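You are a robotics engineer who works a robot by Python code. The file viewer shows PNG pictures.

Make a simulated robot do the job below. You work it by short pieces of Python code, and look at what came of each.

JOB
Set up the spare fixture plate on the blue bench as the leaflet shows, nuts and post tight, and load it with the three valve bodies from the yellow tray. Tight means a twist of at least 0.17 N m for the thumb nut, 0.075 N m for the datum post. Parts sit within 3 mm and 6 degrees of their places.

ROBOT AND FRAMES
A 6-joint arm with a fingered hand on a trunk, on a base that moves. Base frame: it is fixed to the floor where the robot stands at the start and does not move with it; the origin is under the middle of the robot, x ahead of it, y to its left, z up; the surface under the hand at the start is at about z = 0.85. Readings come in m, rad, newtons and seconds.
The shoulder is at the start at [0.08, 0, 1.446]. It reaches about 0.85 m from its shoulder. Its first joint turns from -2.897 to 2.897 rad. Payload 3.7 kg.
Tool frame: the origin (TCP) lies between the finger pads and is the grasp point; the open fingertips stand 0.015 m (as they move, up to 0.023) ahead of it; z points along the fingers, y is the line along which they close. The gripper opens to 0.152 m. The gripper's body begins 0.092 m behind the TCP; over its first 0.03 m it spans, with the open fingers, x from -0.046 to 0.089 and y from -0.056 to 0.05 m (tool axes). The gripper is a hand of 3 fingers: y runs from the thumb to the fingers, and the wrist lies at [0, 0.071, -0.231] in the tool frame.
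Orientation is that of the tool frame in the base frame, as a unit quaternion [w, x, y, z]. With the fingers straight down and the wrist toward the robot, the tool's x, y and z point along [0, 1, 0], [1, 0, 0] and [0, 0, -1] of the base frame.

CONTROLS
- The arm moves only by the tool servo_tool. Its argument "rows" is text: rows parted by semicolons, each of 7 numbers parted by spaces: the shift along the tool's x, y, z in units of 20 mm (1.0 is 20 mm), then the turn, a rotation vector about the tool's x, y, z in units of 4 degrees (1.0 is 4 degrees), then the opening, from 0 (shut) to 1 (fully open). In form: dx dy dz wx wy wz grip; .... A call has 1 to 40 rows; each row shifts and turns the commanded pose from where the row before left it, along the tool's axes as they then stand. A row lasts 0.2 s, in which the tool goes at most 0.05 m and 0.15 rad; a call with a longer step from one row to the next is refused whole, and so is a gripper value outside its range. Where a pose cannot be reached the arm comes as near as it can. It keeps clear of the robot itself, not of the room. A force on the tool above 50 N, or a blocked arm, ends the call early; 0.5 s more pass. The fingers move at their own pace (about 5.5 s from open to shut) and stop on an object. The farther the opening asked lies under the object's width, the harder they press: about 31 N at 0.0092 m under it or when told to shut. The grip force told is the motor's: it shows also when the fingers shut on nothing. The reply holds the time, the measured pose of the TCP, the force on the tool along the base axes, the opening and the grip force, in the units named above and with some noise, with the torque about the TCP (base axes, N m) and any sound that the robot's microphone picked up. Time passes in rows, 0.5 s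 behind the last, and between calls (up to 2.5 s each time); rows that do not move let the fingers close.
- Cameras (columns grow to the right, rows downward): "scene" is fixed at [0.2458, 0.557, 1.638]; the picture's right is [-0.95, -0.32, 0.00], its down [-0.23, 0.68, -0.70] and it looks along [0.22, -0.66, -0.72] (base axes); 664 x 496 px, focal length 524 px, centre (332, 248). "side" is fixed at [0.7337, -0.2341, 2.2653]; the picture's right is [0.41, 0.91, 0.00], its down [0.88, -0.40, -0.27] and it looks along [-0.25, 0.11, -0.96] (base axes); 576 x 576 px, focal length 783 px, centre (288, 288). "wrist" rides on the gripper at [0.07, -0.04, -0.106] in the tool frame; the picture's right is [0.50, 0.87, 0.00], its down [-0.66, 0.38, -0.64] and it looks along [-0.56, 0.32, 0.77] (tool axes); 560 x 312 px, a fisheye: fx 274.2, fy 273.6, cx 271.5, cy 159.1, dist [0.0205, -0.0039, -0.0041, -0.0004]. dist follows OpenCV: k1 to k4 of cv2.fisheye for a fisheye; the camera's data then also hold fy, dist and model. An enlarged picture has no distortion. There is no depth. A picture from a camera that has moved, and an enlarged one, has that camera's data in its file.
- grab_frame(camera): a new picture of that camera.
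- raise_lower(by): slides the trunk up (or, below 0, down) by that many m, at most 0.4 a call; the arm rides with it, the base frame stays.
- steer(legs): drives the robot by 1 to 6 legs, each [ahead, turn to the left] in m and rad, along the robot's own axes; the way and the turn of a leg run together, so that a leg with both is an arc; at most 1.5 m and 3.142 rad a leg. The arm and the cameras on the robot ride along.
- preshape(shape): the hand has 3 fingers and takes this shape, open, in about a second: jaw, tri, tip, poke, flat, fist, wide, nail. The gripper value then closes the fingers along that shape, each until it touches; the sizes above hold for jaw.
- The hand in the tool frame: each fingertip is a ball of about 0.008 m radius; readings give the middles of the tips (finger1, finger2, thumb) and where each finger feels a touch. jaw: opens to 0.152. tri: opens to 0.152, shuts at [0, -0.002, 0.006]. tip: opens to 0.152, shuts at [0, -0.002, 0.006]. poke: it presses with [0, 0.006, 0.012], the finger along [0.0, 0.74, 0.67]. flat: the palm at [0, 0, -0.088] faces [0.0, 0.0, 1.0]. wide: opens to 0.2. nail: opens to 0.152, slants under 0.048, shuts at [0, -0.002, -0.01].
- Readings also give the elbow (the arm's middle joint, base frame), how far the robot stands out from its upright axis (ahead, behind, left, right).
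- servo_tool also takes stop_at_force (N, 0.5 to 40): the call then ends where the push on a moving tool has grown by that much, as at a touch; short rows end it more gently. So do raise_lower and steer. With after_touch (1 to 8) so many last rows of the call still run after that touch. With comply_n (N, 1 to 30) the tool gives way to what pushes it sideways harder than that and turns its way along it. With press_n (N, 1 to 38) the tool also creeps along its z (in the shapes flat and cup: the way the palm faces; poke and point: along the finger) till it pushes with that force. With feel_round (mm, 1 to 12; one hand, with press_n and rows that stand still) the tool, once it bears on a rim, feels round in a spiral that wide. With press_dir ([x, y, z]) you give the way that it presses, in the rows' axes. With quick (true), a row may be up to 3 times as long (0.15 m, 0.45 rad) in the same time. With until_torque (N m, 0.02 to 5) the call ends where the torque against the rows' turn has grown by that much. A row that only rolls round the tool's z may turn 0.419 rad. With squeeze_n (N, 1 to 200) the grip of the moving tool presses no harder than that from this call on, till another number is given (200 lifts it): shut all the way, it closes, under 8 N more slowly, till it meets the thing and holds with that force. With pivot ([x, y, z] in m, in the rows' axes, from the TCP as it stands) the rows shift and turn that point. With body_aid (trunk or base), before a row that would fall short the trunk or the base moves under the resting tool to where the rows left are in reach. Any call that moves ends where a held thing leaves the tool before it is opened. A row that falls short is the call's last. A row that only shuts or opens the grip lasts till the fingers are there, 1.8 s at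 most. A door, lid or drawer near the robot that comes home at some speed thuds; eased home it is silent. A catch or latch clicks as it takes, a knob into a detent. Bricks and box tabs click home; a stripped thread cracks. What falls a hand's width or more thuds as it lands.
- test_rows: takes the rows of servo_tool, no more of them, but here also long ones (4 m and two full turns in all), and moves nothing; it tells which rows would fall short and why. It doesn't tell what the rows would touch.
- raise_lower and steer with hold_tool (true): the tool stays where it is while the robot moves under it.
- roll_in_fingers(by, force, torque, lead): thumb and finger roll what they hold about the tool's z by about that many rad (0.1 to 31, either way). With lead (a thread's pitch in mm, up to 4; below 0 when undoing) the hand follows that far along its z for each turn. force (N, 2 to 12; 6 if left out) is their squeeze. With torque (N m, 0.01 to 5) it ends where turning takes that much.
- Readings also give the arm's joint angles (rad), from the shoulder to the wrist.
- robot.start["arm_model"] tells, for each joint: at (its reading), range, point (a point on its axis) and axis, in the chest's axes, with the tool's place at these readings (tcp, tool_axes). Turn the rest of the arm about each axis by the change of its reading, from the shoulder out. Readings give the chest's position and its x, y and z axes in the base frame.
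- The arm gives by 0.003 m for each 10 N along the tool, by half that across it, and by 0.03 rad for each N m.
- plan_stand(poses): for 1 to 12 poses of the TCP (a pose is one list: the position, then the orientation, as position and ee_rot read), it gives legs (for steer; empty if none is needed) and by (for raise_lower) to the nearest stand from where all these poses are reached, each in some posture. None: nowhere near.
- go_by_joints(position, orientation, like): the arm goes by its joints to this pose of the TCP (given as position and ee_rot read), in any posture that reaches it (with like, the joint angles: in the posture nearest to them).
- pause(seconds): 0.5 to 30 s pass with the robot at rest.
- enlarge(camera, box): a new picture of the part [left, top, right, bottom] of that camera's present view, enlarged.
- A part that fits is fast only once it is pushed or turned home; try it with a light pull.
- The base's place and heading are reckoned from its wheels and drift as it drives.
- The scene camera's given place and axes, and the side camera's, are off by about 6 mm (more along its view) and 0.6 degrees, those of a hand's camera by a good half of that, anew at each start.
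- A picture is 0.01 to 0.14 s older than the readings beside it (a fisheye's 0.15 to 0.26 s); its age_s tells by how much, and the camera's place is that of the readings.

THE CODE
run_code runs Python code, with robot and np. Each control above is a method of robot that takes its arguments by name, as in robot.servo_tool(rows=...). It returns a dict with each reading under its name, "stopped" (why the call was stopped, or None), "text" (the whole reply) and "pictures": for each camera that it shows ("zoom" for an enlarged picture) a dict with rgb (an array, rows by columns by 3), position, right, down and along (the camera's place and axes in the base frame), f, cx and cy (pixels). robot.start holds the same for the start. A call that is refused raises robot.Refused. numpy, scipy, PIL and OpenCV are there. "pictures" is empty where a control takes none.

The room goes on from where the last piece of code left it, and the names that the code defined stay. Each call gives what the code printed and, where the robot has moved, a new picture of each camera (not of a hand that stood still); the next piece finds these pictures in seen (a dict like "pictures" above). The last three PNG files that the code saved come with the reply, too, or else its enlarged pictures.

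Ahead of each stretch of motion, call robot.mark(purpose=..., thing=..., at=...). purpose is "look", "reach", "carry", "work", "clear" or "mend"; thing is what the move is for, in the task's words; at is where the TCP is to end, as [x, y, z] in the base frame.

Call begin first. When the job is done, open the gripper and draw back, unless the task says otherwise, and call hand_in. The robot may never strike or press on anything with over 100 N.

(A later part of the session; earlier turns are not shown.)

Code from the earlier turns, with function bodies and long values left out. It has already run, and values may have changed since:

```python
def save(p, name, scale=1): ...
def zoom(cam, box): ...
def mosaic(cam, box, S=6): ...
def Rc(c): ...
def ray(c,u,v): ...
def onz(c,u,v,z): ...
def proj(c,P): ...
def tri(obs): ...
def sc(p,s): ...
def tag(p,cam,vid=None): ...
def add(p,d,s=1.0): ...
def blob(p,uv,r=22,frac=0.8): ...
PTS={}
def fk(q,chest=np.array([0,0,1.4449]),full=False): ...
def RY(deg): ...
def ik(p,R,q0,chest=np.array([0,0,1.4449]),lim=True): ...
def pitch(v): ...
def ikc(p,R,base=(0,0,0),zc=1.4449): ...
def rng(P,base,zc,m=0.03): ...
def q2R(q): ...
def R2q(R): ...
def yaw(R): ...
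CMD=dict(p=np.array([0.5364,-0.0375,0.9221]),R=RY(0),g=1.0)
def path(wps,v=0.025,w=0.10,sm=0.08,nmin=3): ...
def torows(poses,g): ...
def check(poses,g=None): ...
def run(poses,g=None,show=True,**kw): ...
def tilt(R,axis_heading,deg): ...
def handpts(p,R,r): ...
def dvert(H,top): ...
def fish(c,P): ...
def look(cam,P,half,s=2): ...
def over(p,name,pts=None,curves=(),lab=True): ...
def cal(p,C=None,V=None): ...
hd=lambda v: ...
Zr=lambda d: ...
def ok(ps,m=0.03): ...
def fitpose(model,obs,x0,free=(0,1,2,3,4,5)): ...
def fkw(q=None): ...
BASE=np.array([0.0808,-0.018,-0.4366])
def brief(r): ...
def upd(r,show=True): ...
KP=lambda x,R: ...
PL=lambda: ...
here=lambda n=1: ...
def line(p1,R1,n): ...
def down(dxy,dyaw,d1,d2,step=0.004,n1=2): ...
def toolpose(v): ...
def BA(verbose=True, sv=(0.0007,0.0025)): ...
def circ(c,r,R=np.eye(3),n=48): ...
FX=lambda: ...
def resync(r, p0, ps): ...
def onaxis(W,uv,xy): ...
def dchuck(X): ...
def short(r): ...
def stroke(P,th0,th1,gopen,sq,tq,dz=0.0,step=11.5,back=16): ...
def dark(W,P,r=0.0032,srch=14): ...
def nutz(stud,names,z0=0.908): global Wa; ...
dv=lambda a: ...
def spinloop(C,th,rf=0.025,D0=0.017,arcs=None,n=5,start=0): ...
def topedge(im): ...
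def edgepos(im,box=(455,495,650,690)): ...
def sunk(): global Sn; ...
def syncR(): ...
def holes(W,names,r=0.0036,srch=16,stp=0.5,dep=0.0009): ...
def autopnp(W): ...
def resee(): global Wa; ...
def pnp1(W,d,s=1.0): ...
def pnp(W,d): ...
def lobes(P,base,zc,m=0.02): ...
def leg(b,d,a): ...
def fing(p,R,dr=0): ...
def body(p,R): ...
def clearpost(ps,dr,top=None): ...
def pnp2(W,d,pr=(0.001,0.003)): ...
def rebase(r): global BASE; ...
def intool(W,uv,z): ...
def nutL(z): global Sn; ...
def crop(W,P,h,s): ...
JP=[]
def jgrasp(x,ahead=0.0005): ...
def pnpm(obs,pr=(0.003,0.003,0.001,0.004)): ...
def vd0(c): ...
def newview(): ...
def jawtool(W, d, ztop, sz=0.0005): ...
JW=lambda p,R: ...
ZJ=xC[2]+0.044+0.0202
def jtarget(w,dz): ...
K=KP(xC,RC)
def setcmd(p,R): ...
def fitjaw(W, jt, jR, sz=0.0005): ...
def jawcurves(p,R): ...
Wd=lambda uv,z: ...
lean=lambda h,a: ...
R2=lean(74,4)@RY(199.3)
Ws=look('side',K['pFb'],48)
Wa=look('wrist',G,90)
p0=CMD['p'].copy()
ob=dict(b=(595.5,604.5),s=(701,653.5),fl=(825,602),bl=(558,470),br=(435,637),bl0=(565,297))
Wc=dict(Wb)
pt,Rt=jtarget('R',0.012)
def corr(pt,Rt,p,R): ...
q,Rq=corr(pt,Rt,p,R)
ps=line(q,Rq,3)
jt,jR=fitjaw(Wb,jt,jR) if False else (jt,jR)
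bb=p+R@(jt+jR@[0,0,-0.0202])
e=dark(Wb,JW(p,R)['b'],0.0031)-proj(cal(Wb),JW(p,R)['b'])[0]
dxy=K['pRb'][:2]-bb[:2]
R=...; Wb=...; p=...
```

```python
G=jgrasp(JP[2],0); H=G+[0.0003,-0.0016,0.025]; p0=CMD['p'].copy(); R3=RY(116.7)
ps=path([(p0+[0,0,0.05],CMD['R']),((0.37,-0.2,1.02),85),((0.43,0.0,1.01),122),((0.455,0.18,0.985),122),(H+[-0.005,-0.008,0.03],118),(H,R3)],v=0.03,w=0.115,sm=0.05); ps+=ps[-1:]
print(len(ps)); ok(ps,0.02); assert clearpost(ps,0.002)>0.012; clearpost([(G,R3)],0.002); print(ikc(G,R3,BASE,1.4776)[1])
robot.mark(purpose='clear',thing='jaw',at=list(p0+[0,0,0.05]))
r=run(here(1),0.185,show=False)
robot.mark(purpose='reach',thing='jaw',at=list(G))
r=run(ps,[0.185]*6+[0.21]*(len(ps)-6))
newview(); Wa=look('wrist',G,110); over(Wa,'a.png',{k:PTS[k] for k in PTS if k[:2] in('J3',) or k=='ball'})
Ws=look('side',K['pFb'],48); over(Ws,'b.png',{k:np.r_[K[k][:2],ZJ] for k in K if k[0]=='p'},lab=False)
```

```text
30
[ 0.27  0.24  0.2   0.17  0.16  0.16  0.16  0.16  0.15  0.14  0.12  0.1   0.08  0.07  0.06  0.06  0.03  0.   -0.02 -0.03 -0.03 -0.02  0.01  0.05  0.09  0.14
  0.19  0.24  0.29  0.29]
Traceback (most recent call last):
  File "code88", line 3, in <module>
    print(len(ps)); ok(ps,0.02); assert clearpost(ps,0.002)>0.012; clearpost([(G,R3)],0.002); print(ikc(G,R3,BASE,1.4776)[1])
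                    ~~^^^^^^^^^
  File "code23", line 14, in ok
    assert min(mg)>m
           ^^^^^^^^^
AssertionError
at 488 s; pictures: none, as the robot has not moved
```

```python
for P in [(0.37,-0.2,1.02),(0.43,0,1.01),(0.45,0.1,0.98),(0.455,0.18,0.985),(0.46,0.18,0.94),H]: print(P,rng(P,BASE,1.4776))
ps=path([(p0+[0,0,0.05],CMD['R']),((0.37,-0.2,1.015),85),((0.42,0.0,1.0),122),((0.455,0.18,0.945),120),(H+[-0.003,-0.008,0.015],117),(H,R3)],v=0.03,w=0.115,sm=0.05); ps+=ps[-1:]
print(len(ps)); ok(ps,0.02); assert clearpost(ps,0.002)>0.012; clearpost([(G,R3)],0.002); print(ikc(G,R3,BASE,1.4776)[1])
robot.mark(purpose='clear',thing='jaw',at=list(p0+[0,0,0.05]))
r=run(here(1),0.185,show=False)
robot.mark(purpose='reach',thing='jaw',at=list(G))
r=run(ps,[0.185]*6+[0.21]*(len(ps)-6))
newview(); Wa=look('wrist',G,110); over(Wa,'a.png',{k:PTS[k] for k in PTS if k[:2] in('J3',) or k=='ball'})
Ws=look('side',K['pFb'],48); over(Ws,'b.png',{k:np.r_[K[k][:2],ZJ] for k in K if k[0]=='p'},lab=False)
```

```text
(0.37, -0.2, 1.02) (76, 136)
(0.43, 0, 1.01) (118, 184)
(0.45, 0.1, 0.98) (123, 201)
(0.455, 0.18, 0.985) (129, 211)
(0.46, 0.18, 0.94) (115, 211)
[0.4773 0.2674 0.9041] (92, 218)
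30
post clearance fingers 0.0297 body 0.0200
post clearance fingers 0.0293 body 0.0207
0.41841825231480545
{'t': 495.1, 'position': [0.4812, 0.2691, 0.906], 'wrist_force': [0.9, -0.1, 0.2], 'torque': [-0.02, -0.01, 0.0], 'grip_width': 0.0308, 'grip_force': 0.0, 'fingertips': [[0.0211, 0.0113, 0.0062], [-0.0208, 0.0122, 0.0063], [0.0001, -0.0247, 0.0067]]}
>> yaw 116.46 z [-0.0019 -0.0005] | cmd [0.4773 0.2674 0.9041] 116.70 | err mm [3.9 1.7 1.9] fk [5.4 1.3 2.3] chest z 1.4776
J3b (566,617) J3s (514,643) J3fr (453,612) J3fl (517,699) J3br (585,543) J3bl (645,638) J3fr0 (465,539) J3fl0 (523,622) J3br0 (585,474) J3bl0 (639,563)
at 495 s; pictures: scene, wrist, side, a.png, b.png
```

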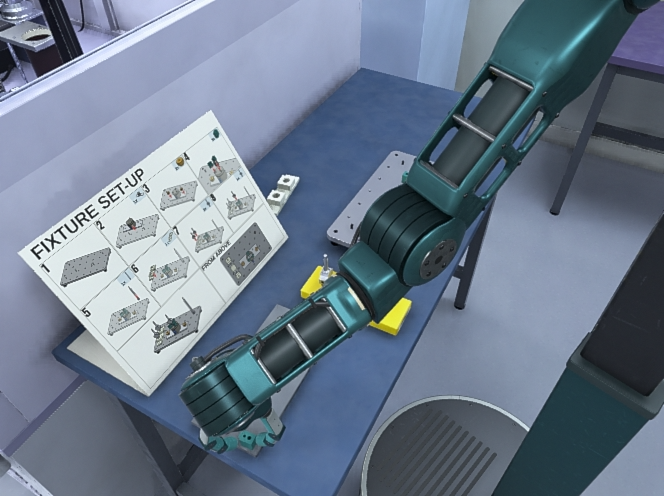

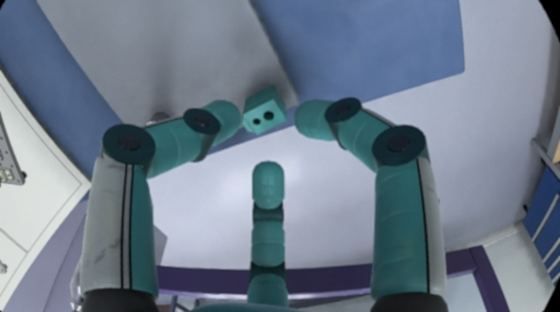

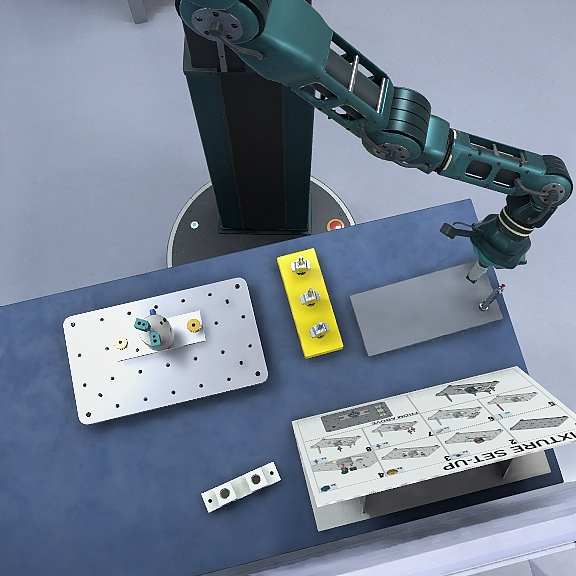

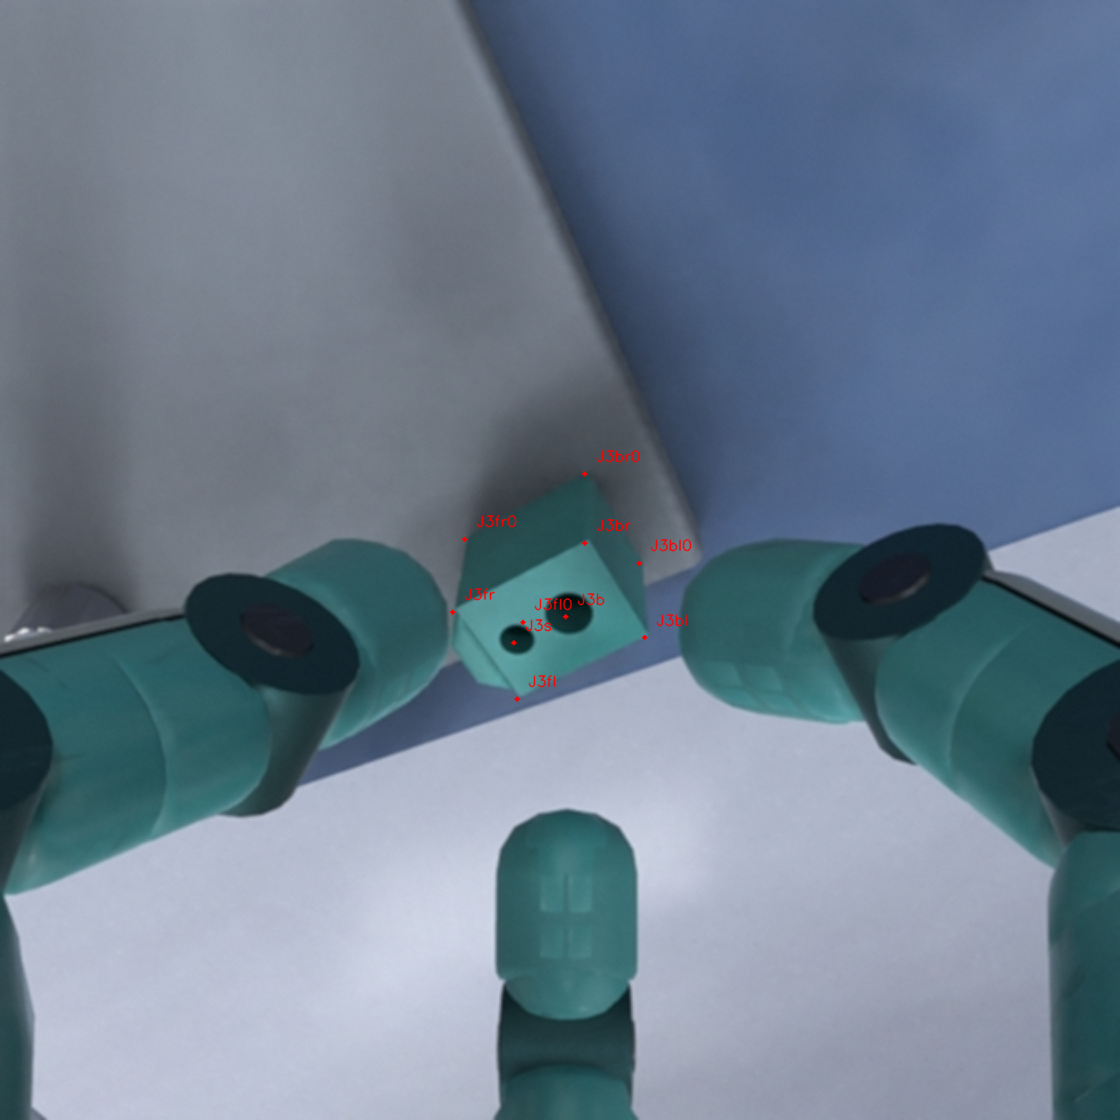

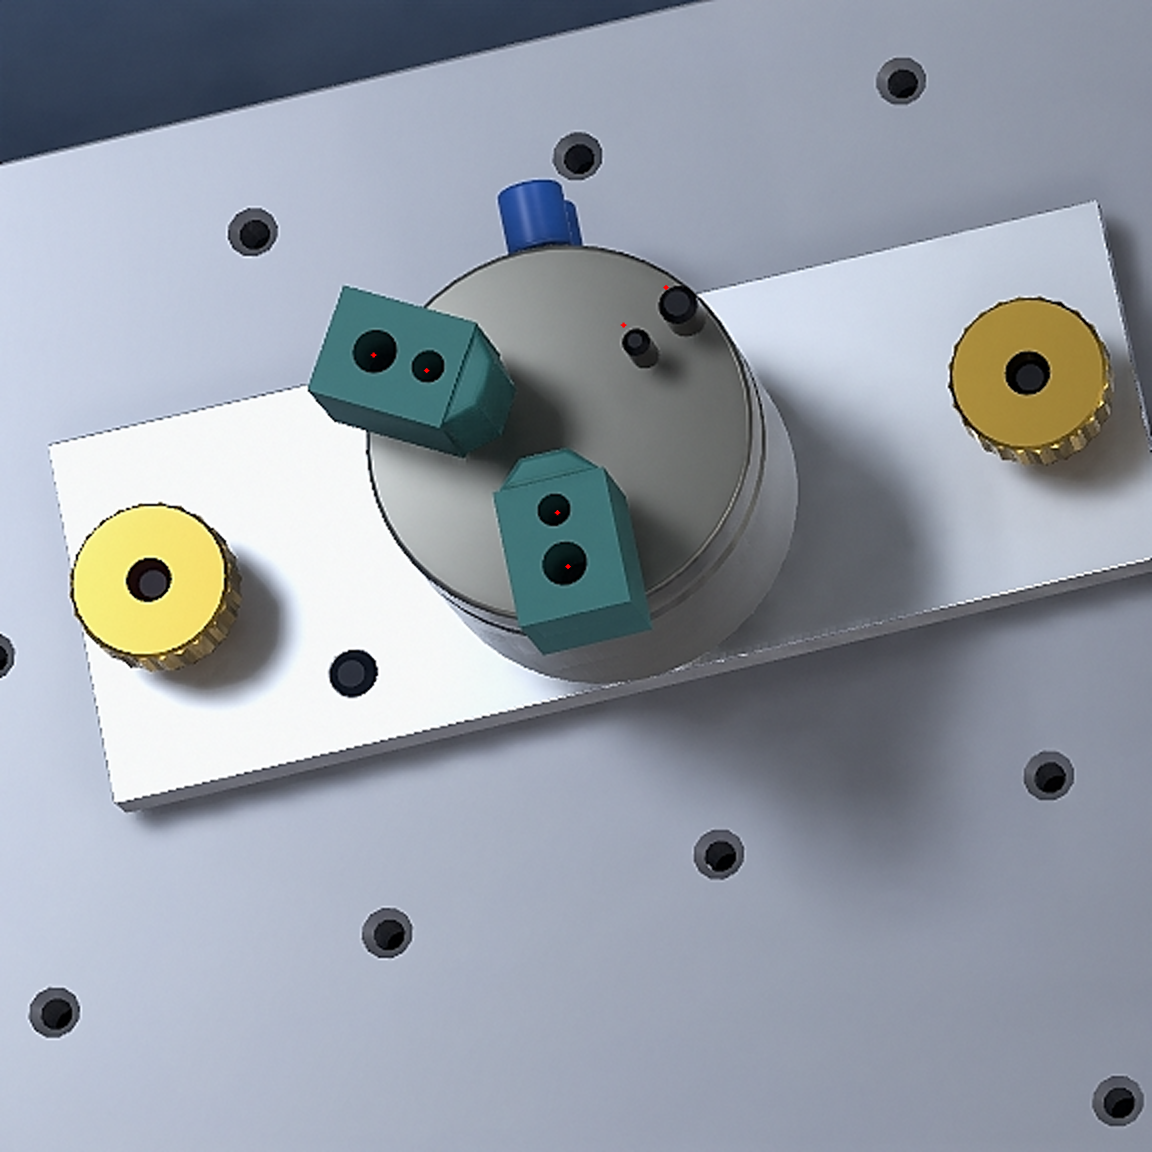

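```python
d={'J3b':dark(Wa,PTS['J3b'],0.0031),'J3s':dark(Wa,PTS['J3s'],0.0023),'J3br0':(590,474),'J3br':(588,540),'J3bl':(647,634),'J3fr':(457,609)}
p,R=pnpm([(Wa,d)])
off=CMD['p']-p; off[2]=max(off[2],-0.003); print(off)
ps=line(G+off+[0,0,0.018],R3,2)+[(G+off+[0,0,z],R3) for z in (0.013,0.008,0.003,0)]
r=run(ok(ps,0.02),0.2,stop_at_force=4,show=False); resync(r,None,None); print(short(r))
if not r['stopped']:
    r=run(here(3),0.0,squeeze_n=8)
newview(); Wa=look('wrist',G,90); over(Wa,'a.png',{k:PTS[k] for k in PTS if k[:2] in('J3',)},lab=False)
```

```text
res [ 0.2  0.1  0.5 -0.  -1.7 -1.7  0.3  0.7  0.6  0.6 -0.1  0.2] tool [0.4785 0.2705 0.9072] [ 0.0037 -0.0011] 116.6 vs cmd [1.1 3.  3. ] vs reading [-2.7  1.4  1.2]
[-0.0011 -0.003  -0.003 ]
F[0.4, 0.2, -0.2] Tz 0.02 w 0.0300 gf 0.0 yaw 116.6 z 0.8782 t 496.8 []
{'t': 498.3, 'position': [0.4783, 0.2662, 0.8782], 'wrist_force': [0.5, 0.4, 0.2], 'mean force': [-0.2, -0.25, 0.16], 'torque': [-0.01, 0.01, 0.0], 'grip_width': 0.0114, 'grip_force': 7.5, 'fingertips': [[0.0089, 0.0041, 0.0051], [-0.0164, 0.0085, 0.0057], [-0.0008, -0.0147, 0.0069]], 'touch': [[0.0039, 0.0024, 0.0049], [-0.0132, 0.004, 0.0059], [-0.0027, -0.0092, 0.0075]]}
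>> yaw 116.46 z [-0.0005  0.0019] | cmd [0.4759 0.266  0.8761] 116.70 | err mm [2.4 0.2 2.1] fk [4.  0.3 1.4] chest z 1.4776
at 498 s; pictures: scene, wrist, side, a.png
```

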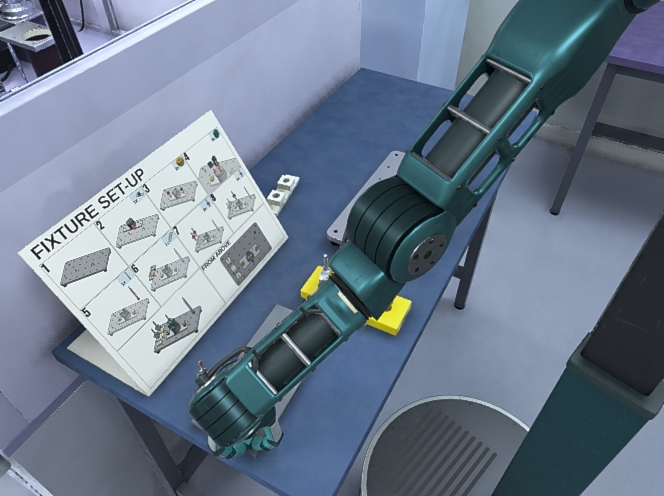

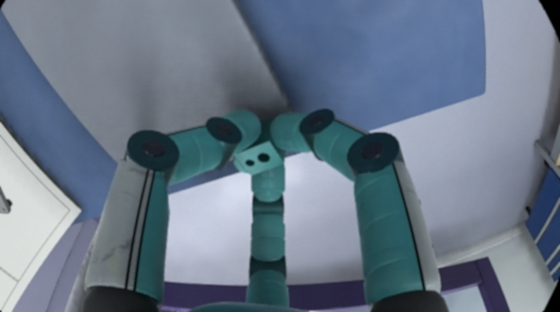

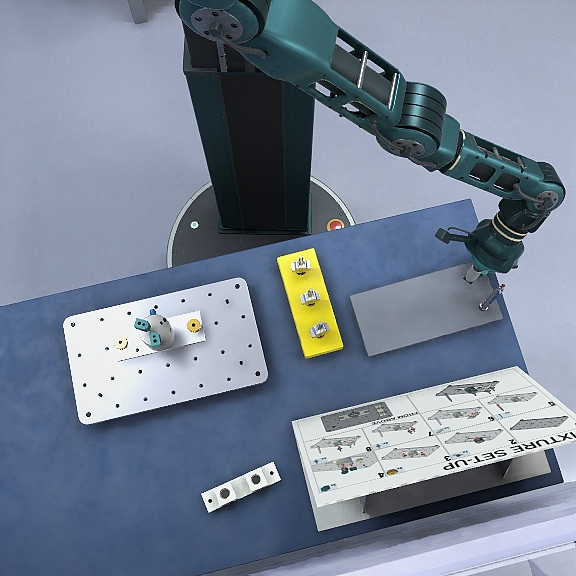

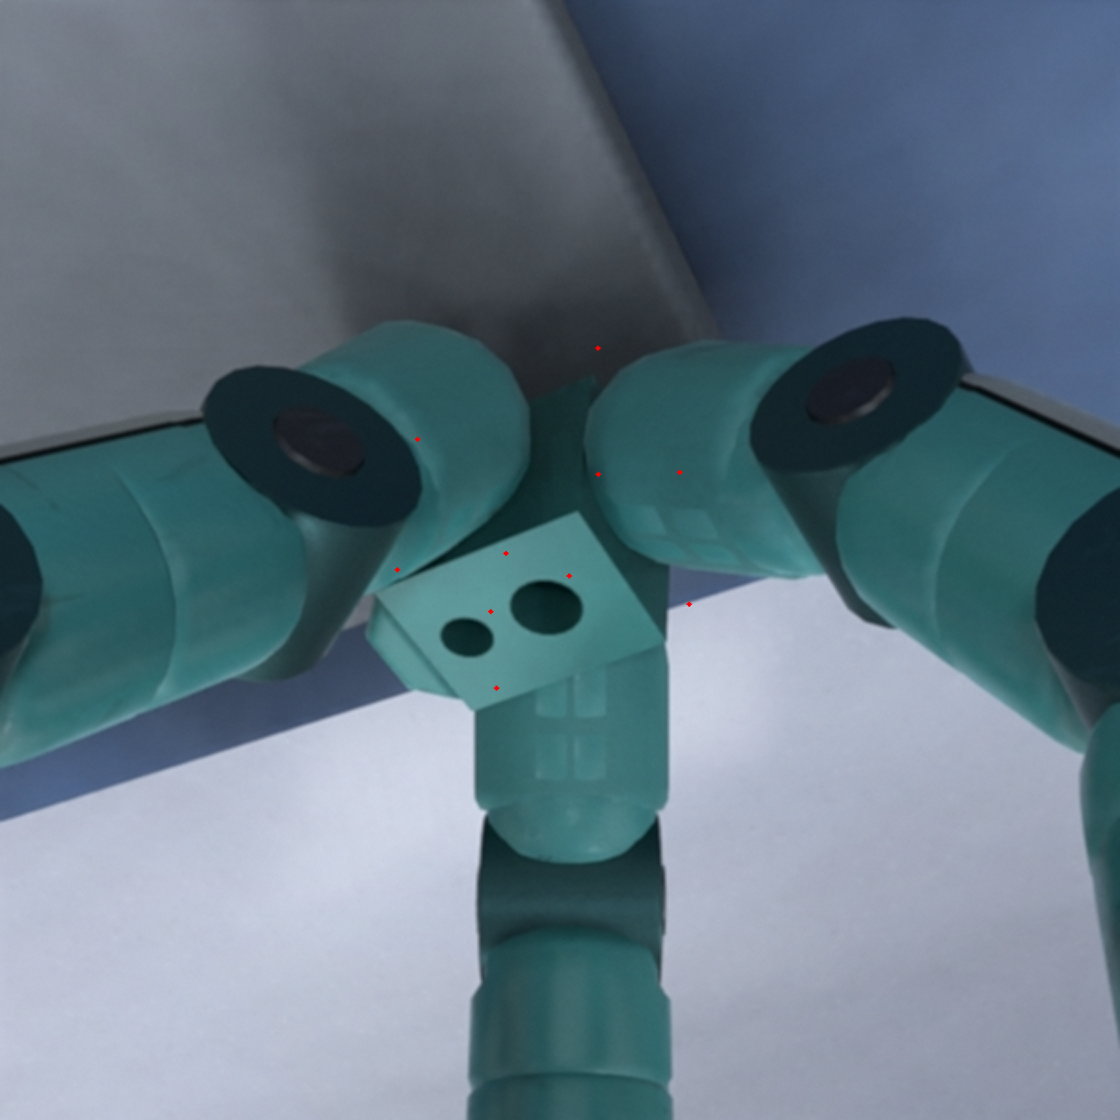

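```python
jt,jR=jawtool(Wa,dict(b=(546.5,607),s=(467.5,637.5),fr=(377,593),fl=(472,711),br=(578,511),bl=(666,643),br0=(594,375)),-0.0015,0.0007)
pt,Rt=jtarget('L',0.016); print(pt,yaw(Rt),Rt[:,2])
p0=CMD['p'].copy(); pt=pt+[0,0.0004,0.0005]
ps=path([(p0+[-0.002,-0.002,0.025],R3),((0.452,0.18,0.945),121),((0.425,0.03,1.005),127),((0.375,-0.18,1.015),88),(pt+[0,0,0.03],Rt),(pt,Rt)],v=0.028,w=0.115,sm=0.05); ps+=[ps[-1]]
print(len(ps)); ok(ps,0.02); assert clearpost(ps,-0.005)>0.012
robot.mark(purpose='carry',thing='jaw',at=list(pt-[0,0,0.016]))
r=run(ps)
p,R=resee(); Wb=look('wrist',p,70); Wc=dict(Wb); Wc['rgb']=np.uint8(255*(Wb['rgb']/255.)**0.6); over(Wc,'a.png',JW(p,R),lab=True); print(JW(p,R)['b'],K['pLb'])
```

```text
jaw in tool [  -0.0044    0.0005   -0.0036 -148.6743   -2.2299    3.2566] res [ 0.4  0.7  0.6 -0.3 -0.8 -1.3  0.5 -0.6 -0.2  0.9  0.1 -1.  -0.7  1.4 -3. ]
[ 0.3481 -0.2984  0.9668] 50.57046144005972 [ 0.0192 -0.0661 -0.9976]
31
post clearance fingers 0.0333 body 0.0220
{'t': 505.0, 'position': [0.3497, -0.2988, 0.9662], 'wrist_force': [0.8, 0.3, -0.3], 'torque': [0.04, 0.01, 0.0], 'grip_width': 0.0113, 'grip_force': 7.8, 'fingertips': [[0.0097, 0.0057, 0.006], [-0.0164, 0.0085, 0.0057], [-0.0004, -0.0127, 0.0063]], 'touch': [[0.0044, 0.0016, 0.0067], [-0.0128, 0.0042, 0.0059], [-0.0029, -0.0093, 0.0061]]}
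>> yaw 50.79 z [ 0.0228 -0.0611] | cmd [ 0.3481 -0.298   0.9673] 50.57 | err mm [ 1.6 -0.8 -1.1] fk [ 2.2 -0.1 -2.4] chest z 1.4776
  seen tool [ 0.3478 -0.2983  0.9654] [ 0.0249 -0.0611] 50.8 vs cmd [-0.3 -0.3 -1.9] res 1.3 12
b (540,653) s (436,691) fr (315,631) fl (442,788) br (581,526) bl (698,698) fr0 (360,450) fl0 (473,603) br0 (601,347) bl0 (705,512) nl0 (395,587) nr0 (343,520) 
[ 0.3515 -0.3004  0.9692] [ 0.3518 -0.3005  0.9442]
at 505 s; pictures: scene, wrist, side, a.png
```

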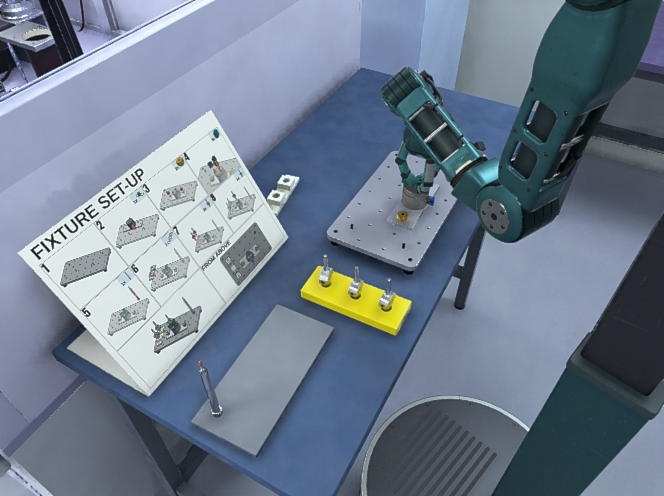

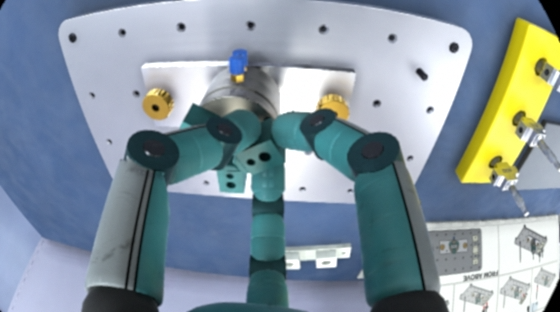

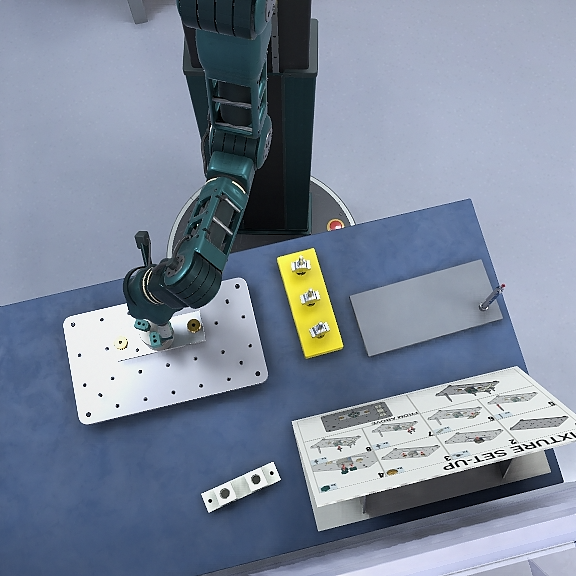

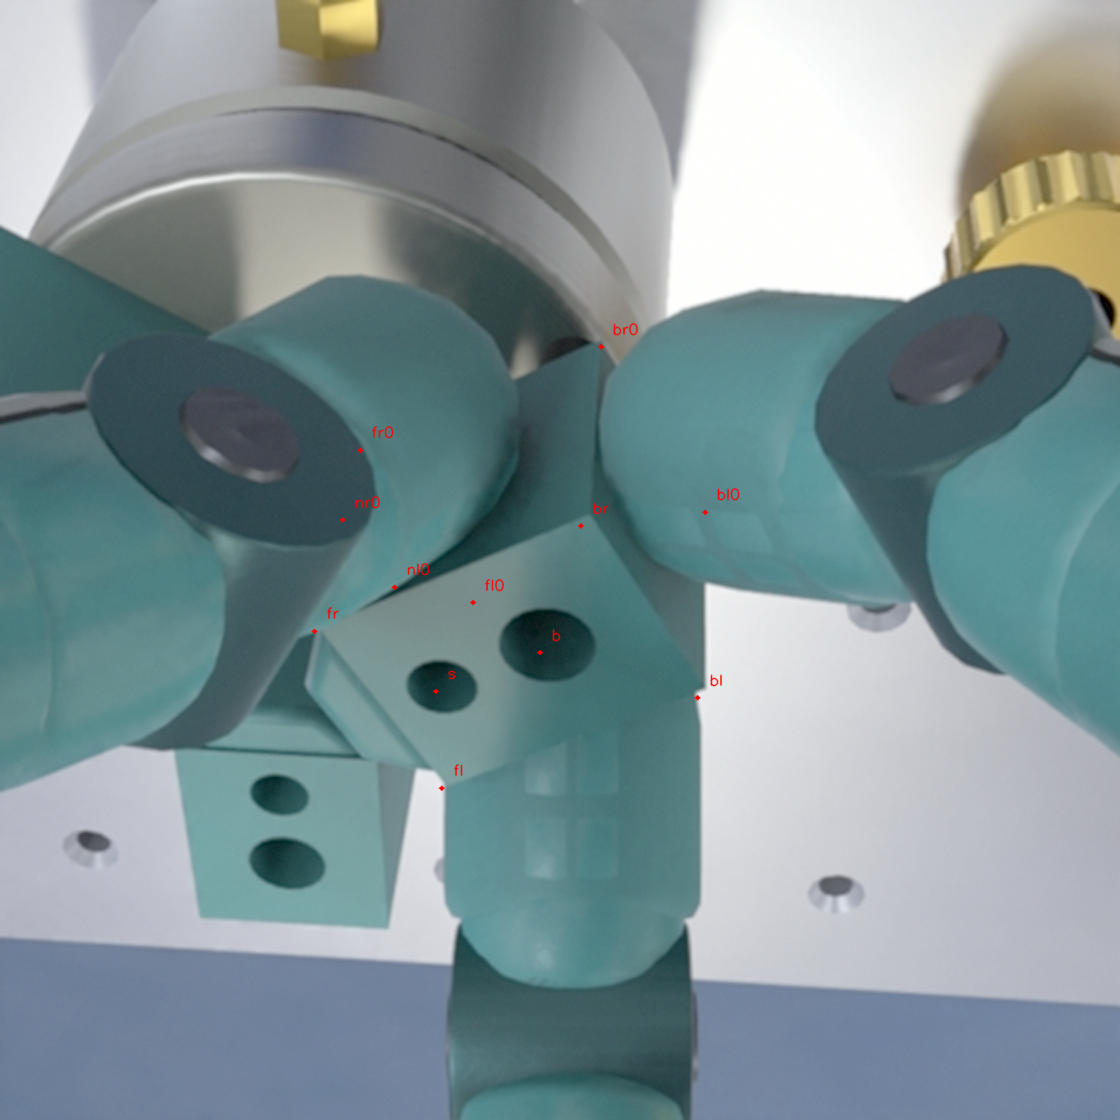

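```python
ob=dict(b=(547.5,645),s=(442,687),fr=(322,629),fl=(448,786),br=(589,514),bl=(705,687),br0=(598,341))
jt,jR=jawtool(Wb,ob,-0.003,0.001)
print((R@jR)[:,2],hd((R@jR)[:,0]),p+R@(jt+jR@[0,0,-0.0202]))
pt,Rt=jtarget('L',0.012); print(pt,yaw(Rt),Rt[:,2])
over(Wc,'a.png',JW(p,R),jawcurves(p,R),lab=False)
```

```text
jaw in tool [  -0.0038    0.0008   -0.0033 -148.6826   -0.9389    1.2613] res [ 0.1 -0.4  0.8  0.  -1.1 -0.4  0.1 -0.   0.1  0.6  0.1 -0.2 -0.1  0.4 -0.3]
[-0.0181  0.0346  0.9992] -70.42855003247963 [ 0.3515 -0.3006  0.9486]
[ 0.3484 -0.2988  0.9632] 50.615178552277555 [ 0.0066 -0.0266 -0.9996]
at 505 s; pictures: a.png
```

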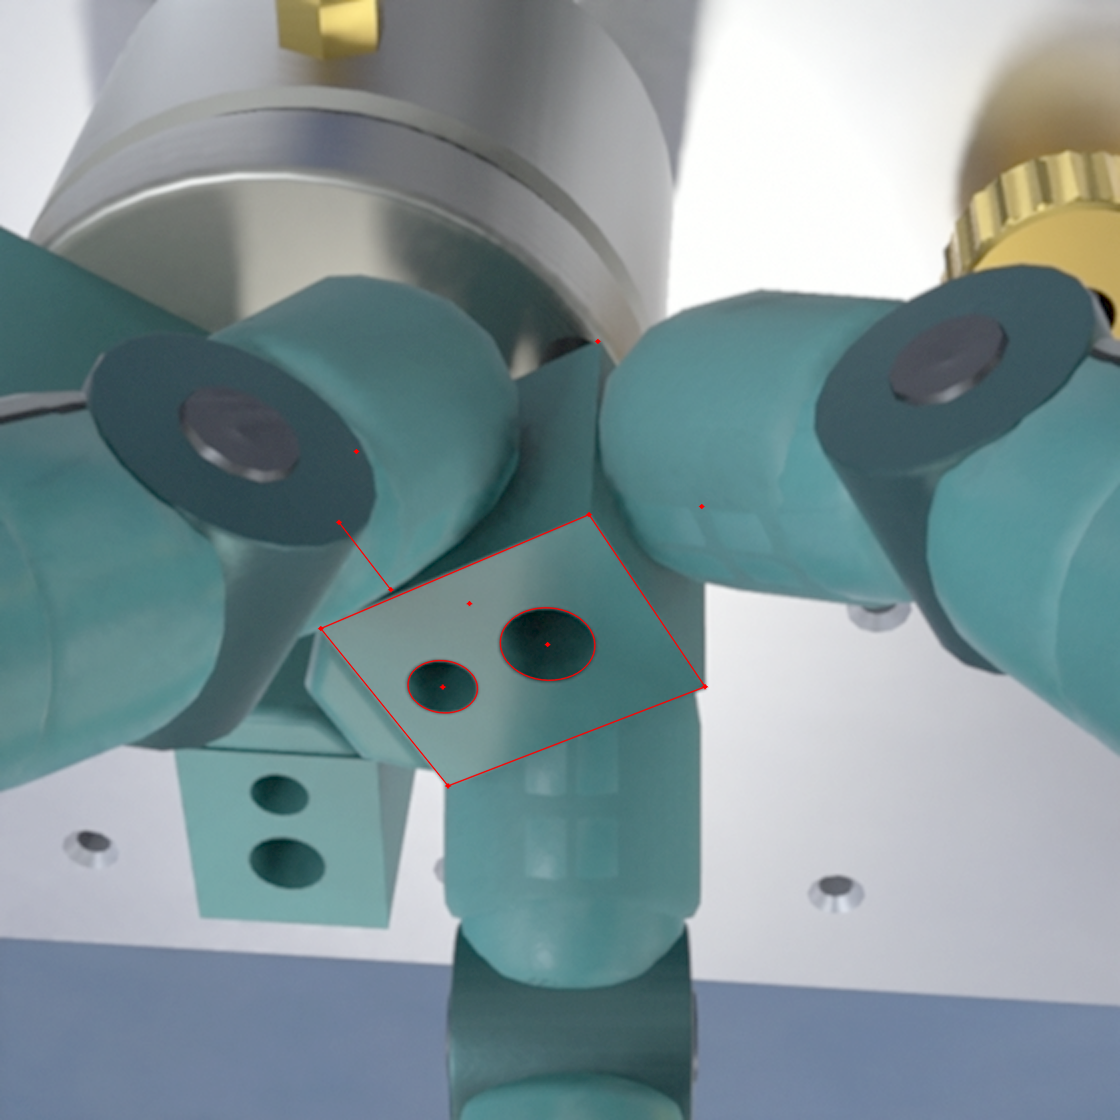

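```python
q,Rq=corr(pt,Rt,p,R); ps=line(q,Rq,2); r=run(ok(ps+ps[-1:]*2,0.02),show=False)
p,R=resee(); Wb=look('wrist',p,70)
bb=p+R@(jt+jR@[0,0,-0.0202]); print('bottom',bb,K['pLb'],(R@jR)[:,2],hd((R@jR)[:,0]))
e=dark(Wb,JW(p,R)['b'],0.0031)-proj(cal(Wb),JW(p,R)['b'])[0]; print('hole px shift',e)
dxy=K['pLb'][:2]-bb[:2]
if np.abs(e).max()<5 and np.abs(dxy).max()<0.002:
    r=run(ok(down(dxy,0,0.001,bb[2]-0.9345+0.001,step=0.002),0.02),stop_at_force=3); resync(r,None,None)
    p,R=resee(); Wb=look('wrist',p,70); print(JW(p,R)['b'],K['pLb'])
over(Wb,'a.png',JW(p,R),jawcurves(p,R),lab=False)
A1=look('scene',PTS['ball']-[0,0,0.07],42); over(A1,'b.png',{'ball':PTS['ball'],'f':np.r_[PTS['ball'][:2],0.86]})
A2=look('side',PTS['ball']-[0,0,0.07],48); over(A2,'c.png',{'ball':PTS['ball'],'f':np.r_[PTS['ball'][:2],0.86]})
```

```text
seen tool [ 0.3479 -0.299   0.9637] [ 0.0065 -0.0254] 50.4 vs cmd [-0.8 -0.6 -1.4] res 0.6 10
bottom [ 0.3512 -0.3007  0.9468] [ 0.3518 -0.3005  0.9442] [-0.     -0.0012  1.    ] -70.93152086603332
hole px shift [-0.5   1.25]
{'t': 508.8, 'position': [0.3508, -0.2989, 0.9511], 'wrist_force': [0.4, -0.1, 1.6], 'torque': [-0.01, 0.01, 0.01], 'grip_width': 0.0117, 'grip_force': 8.2, 'fingertips': [[0.0097, 0.0057, 0.006], [-0.0164, 0.0085, 0.0057], [-0.0004, -0.0127, 0.0063]], 'touch': [[0.0042, 0.0017, 0.0055], [-0.0129, 0.0046, 0.0059], [-0.0026, -0.0084, 0.0064]]}
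  !! stopped in row 9: the force on the tool changed by as much as was asked; the commanded pose now lies on the row's line, as far along as the tool got
>> yaw 50.22 z [ 0.0076 -0.0261] | cmd [ 0.3493 -0.2983  0.9508] 50.37 | err mm [ 1.5 -0.6  0.3] fk [ 2.2 -0.6  0.2] chest z 1.4776
cmd z -> 0.9510441396088584
  seen tool [ 0.3491 -0.299   0.9513] [ 0.0064 -0.0248] 50.4 vs cmd [-0.2 -0.7  0.3] res 0.6 10
[ 0.3525 -0.3007  0.9547] [ 0.3518 -0.3005  0.9442]
ball (566,201) f (767,793) 
ball (710,450) f (464,716)
at 509 s; pictures: scene, wrist, side, a.png, b.png, c.png
```

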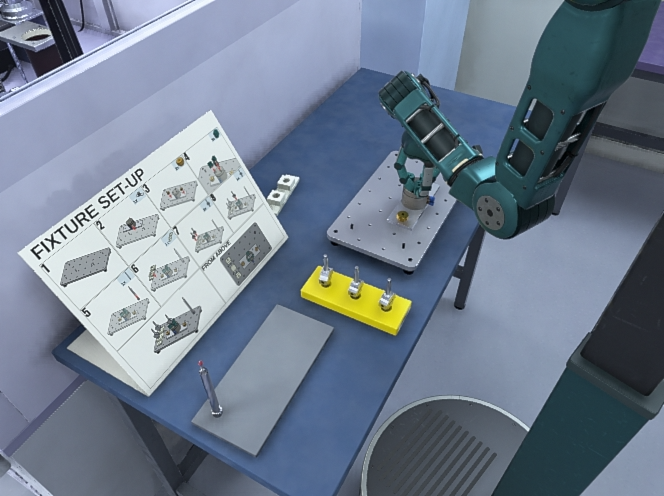

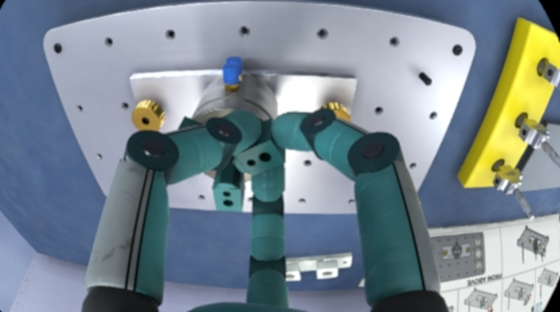

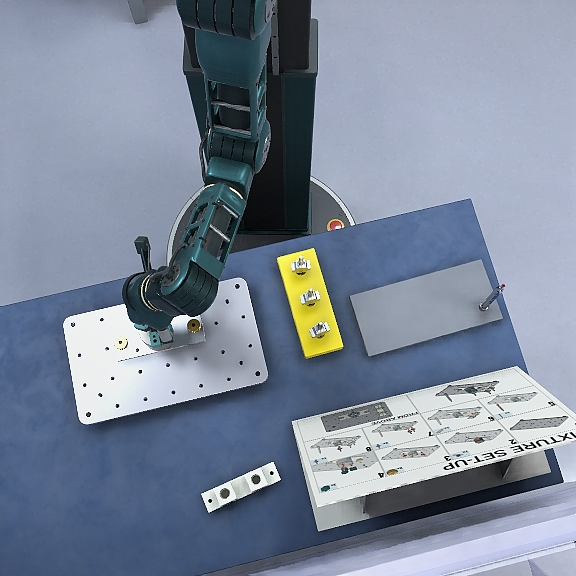

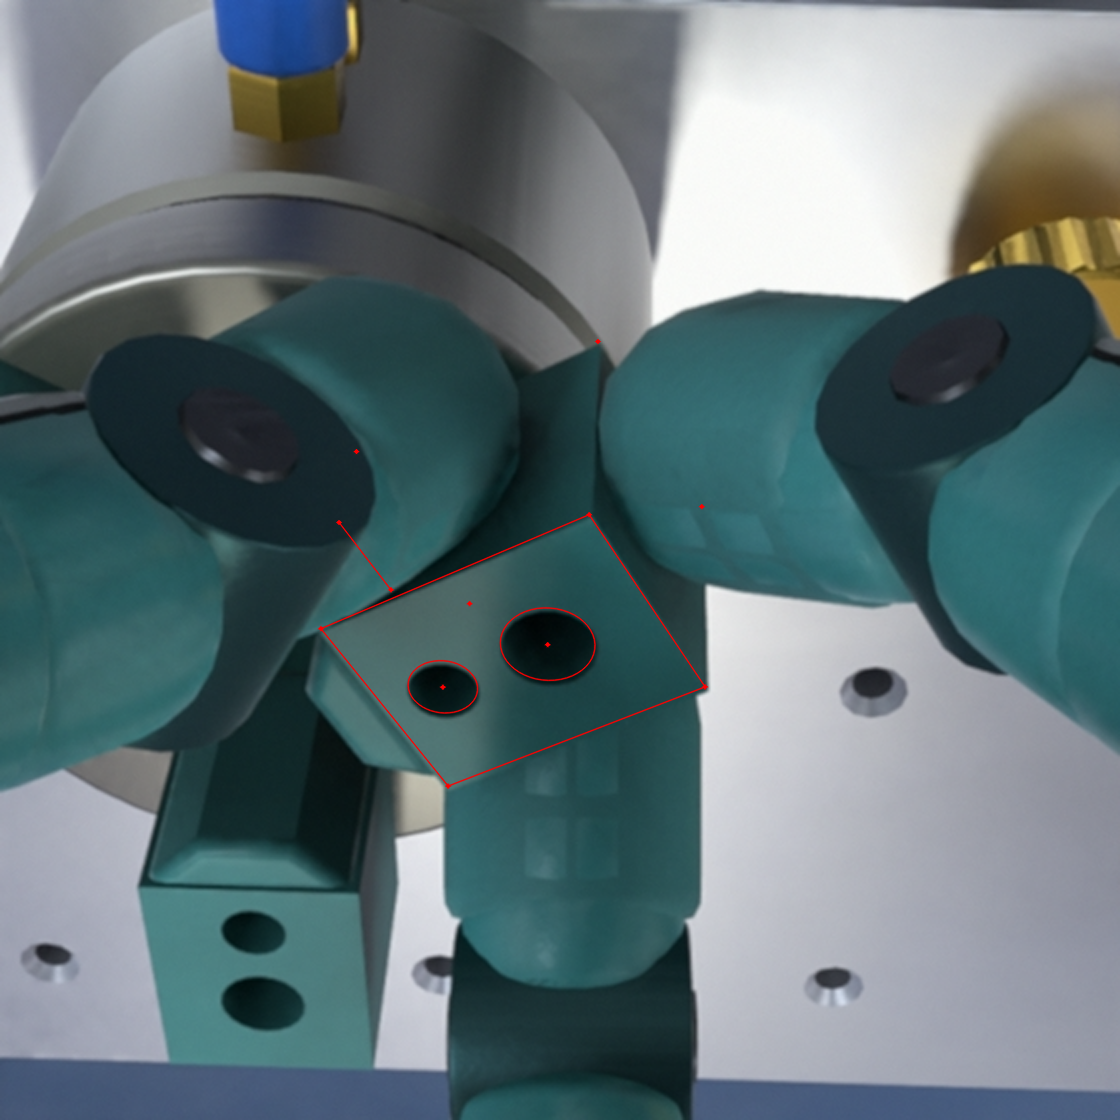

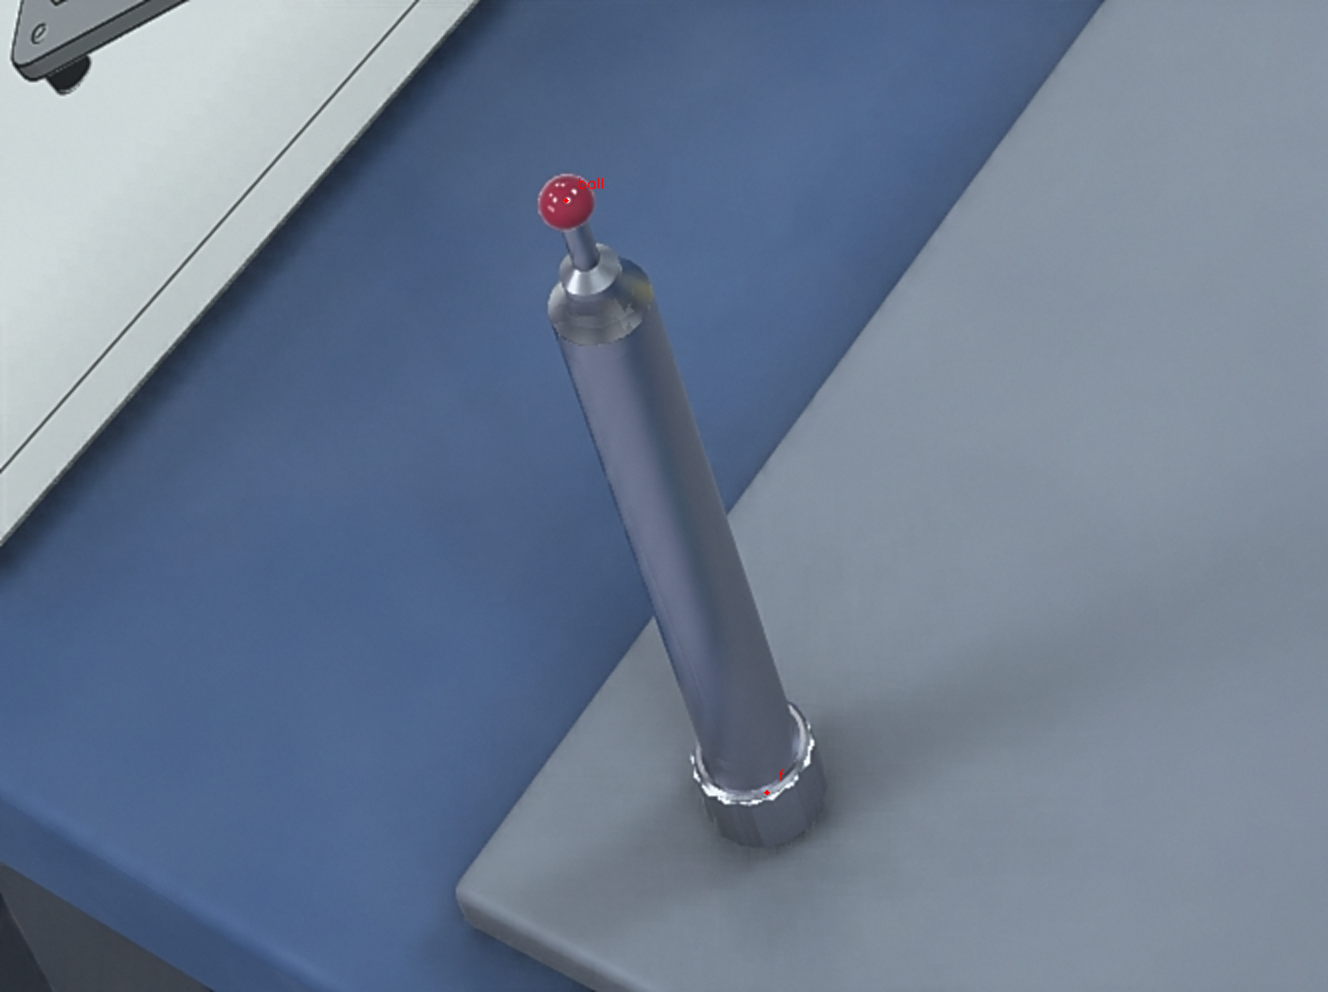

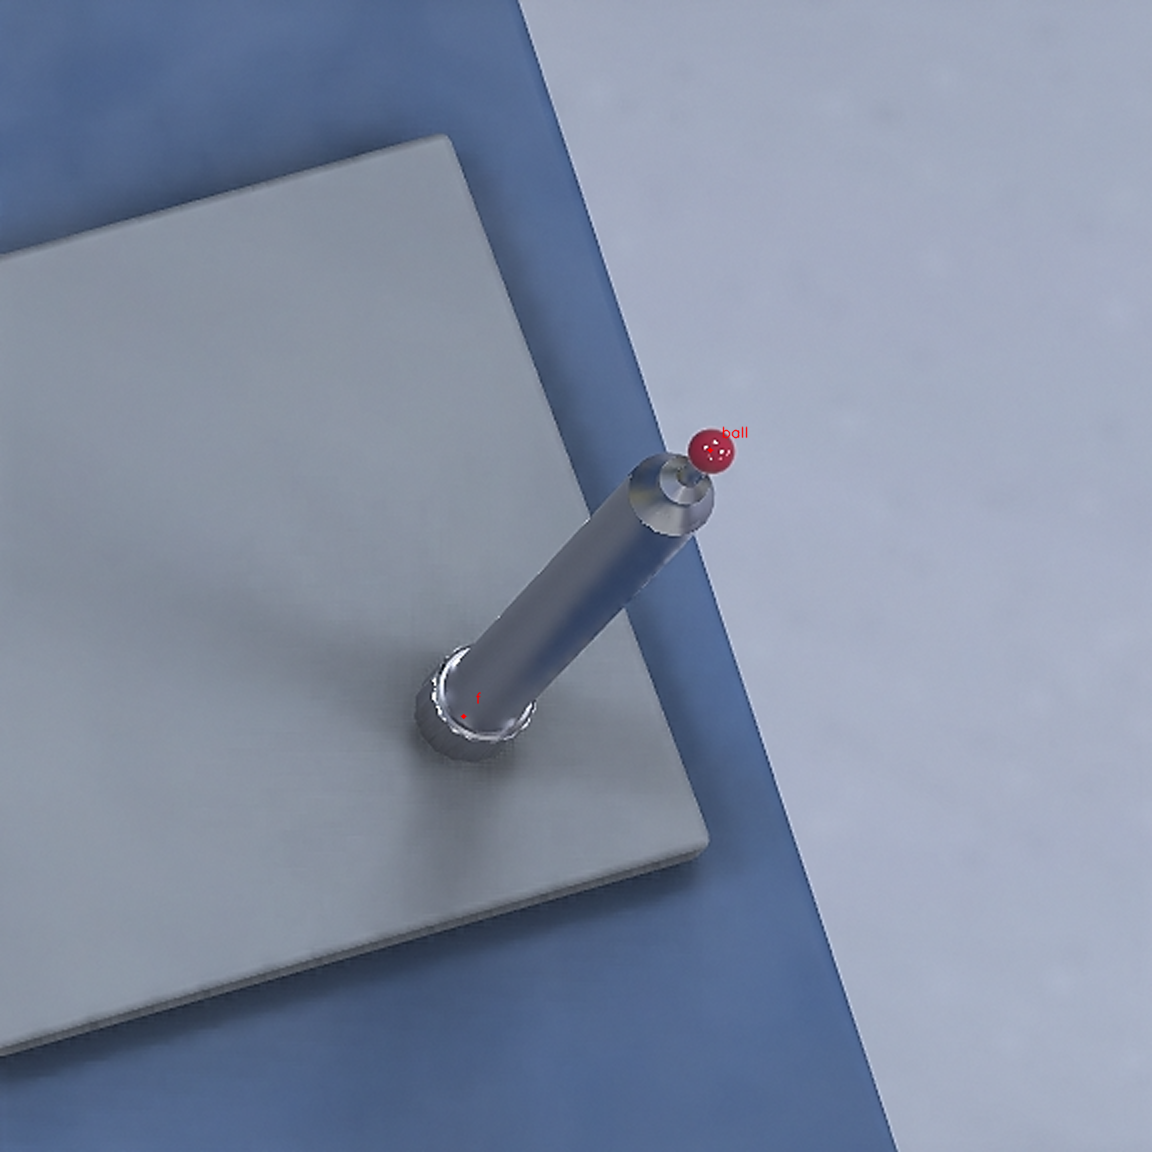

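```python
print(PTS['pst'])
for z in (0.96,0.97,0.98,0.99,1.0,1.01):
    print(z,[rng(np.r_[PTS['pst'][:2],z],BASE,zc,0.015) for zc in (1.4776,1.44,1.40)], rng(np.r_[PTS['ball'][:2],z-0.0225],BASE,1.4776))
for P in [(0.5477,0.2404,1.04),(0.5,0.1,1.04),(0.5,0.1,1.07),(0.55,0.1,1.0),(0.55,-0.05,1.0),(0.55,-0.05,1.03),(0.47,-0.05,1.07),(0.54,-0.2,1.02),(0.5,-0.35,1.01)]: print(P,rng(P,BASE,1.4776))
A1=look('scene',PTS['pst'],42); over(A1,'a.png',{'pst':PTS['pst']})
A2=look('side',PTS['pst'],48); over(A2,'b.png',{'pst':PTS['pst']})
z=zoom('scene',[95,250,225,370]); save(sc(z,1.6) if False else z,'c.png')
```

```text
[ 0.4161 -0.4567  0.8918]
0.96 [(-33, 113), (11, 113), (25, 113)] (98, 210)
0.97 [(-53, 113), (15, 113), (29, 113)] (92, 210)
0.98 [(3, 113), (19, 113), (31, 111)] (86, 210)
0.99 [(7, 113), (23, 113), (33, 111)] (78, 210)
1.0 [(13, 113), (25, 113), (37, 111)] (72, 210)
1.01 [(17, 113), (29, 113), (39, 111)] (62, 210)
(0.5477, 0.2404, 1.04) (120, 208)
(0.5, 0.1, 1.04) (131, 195)
(0.5, 0.1, 1.07) (139, 193)
(0.55, 0.1, 1.0) (110, 192)
(0.55, -0.05, 1.0) (93, 171)
(0.55, -0.05, 1.03) (101, 171)
(0.47, -0.05, 1.07) (125, 169)
(0.54, -0.2, 1.02) (75, 149)
(0.5, -0.35, 1.01) (42, 128)
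pst (666,498) 
pst (586,582)
at 509 s; pictures: a.png, b.png, c.png
```

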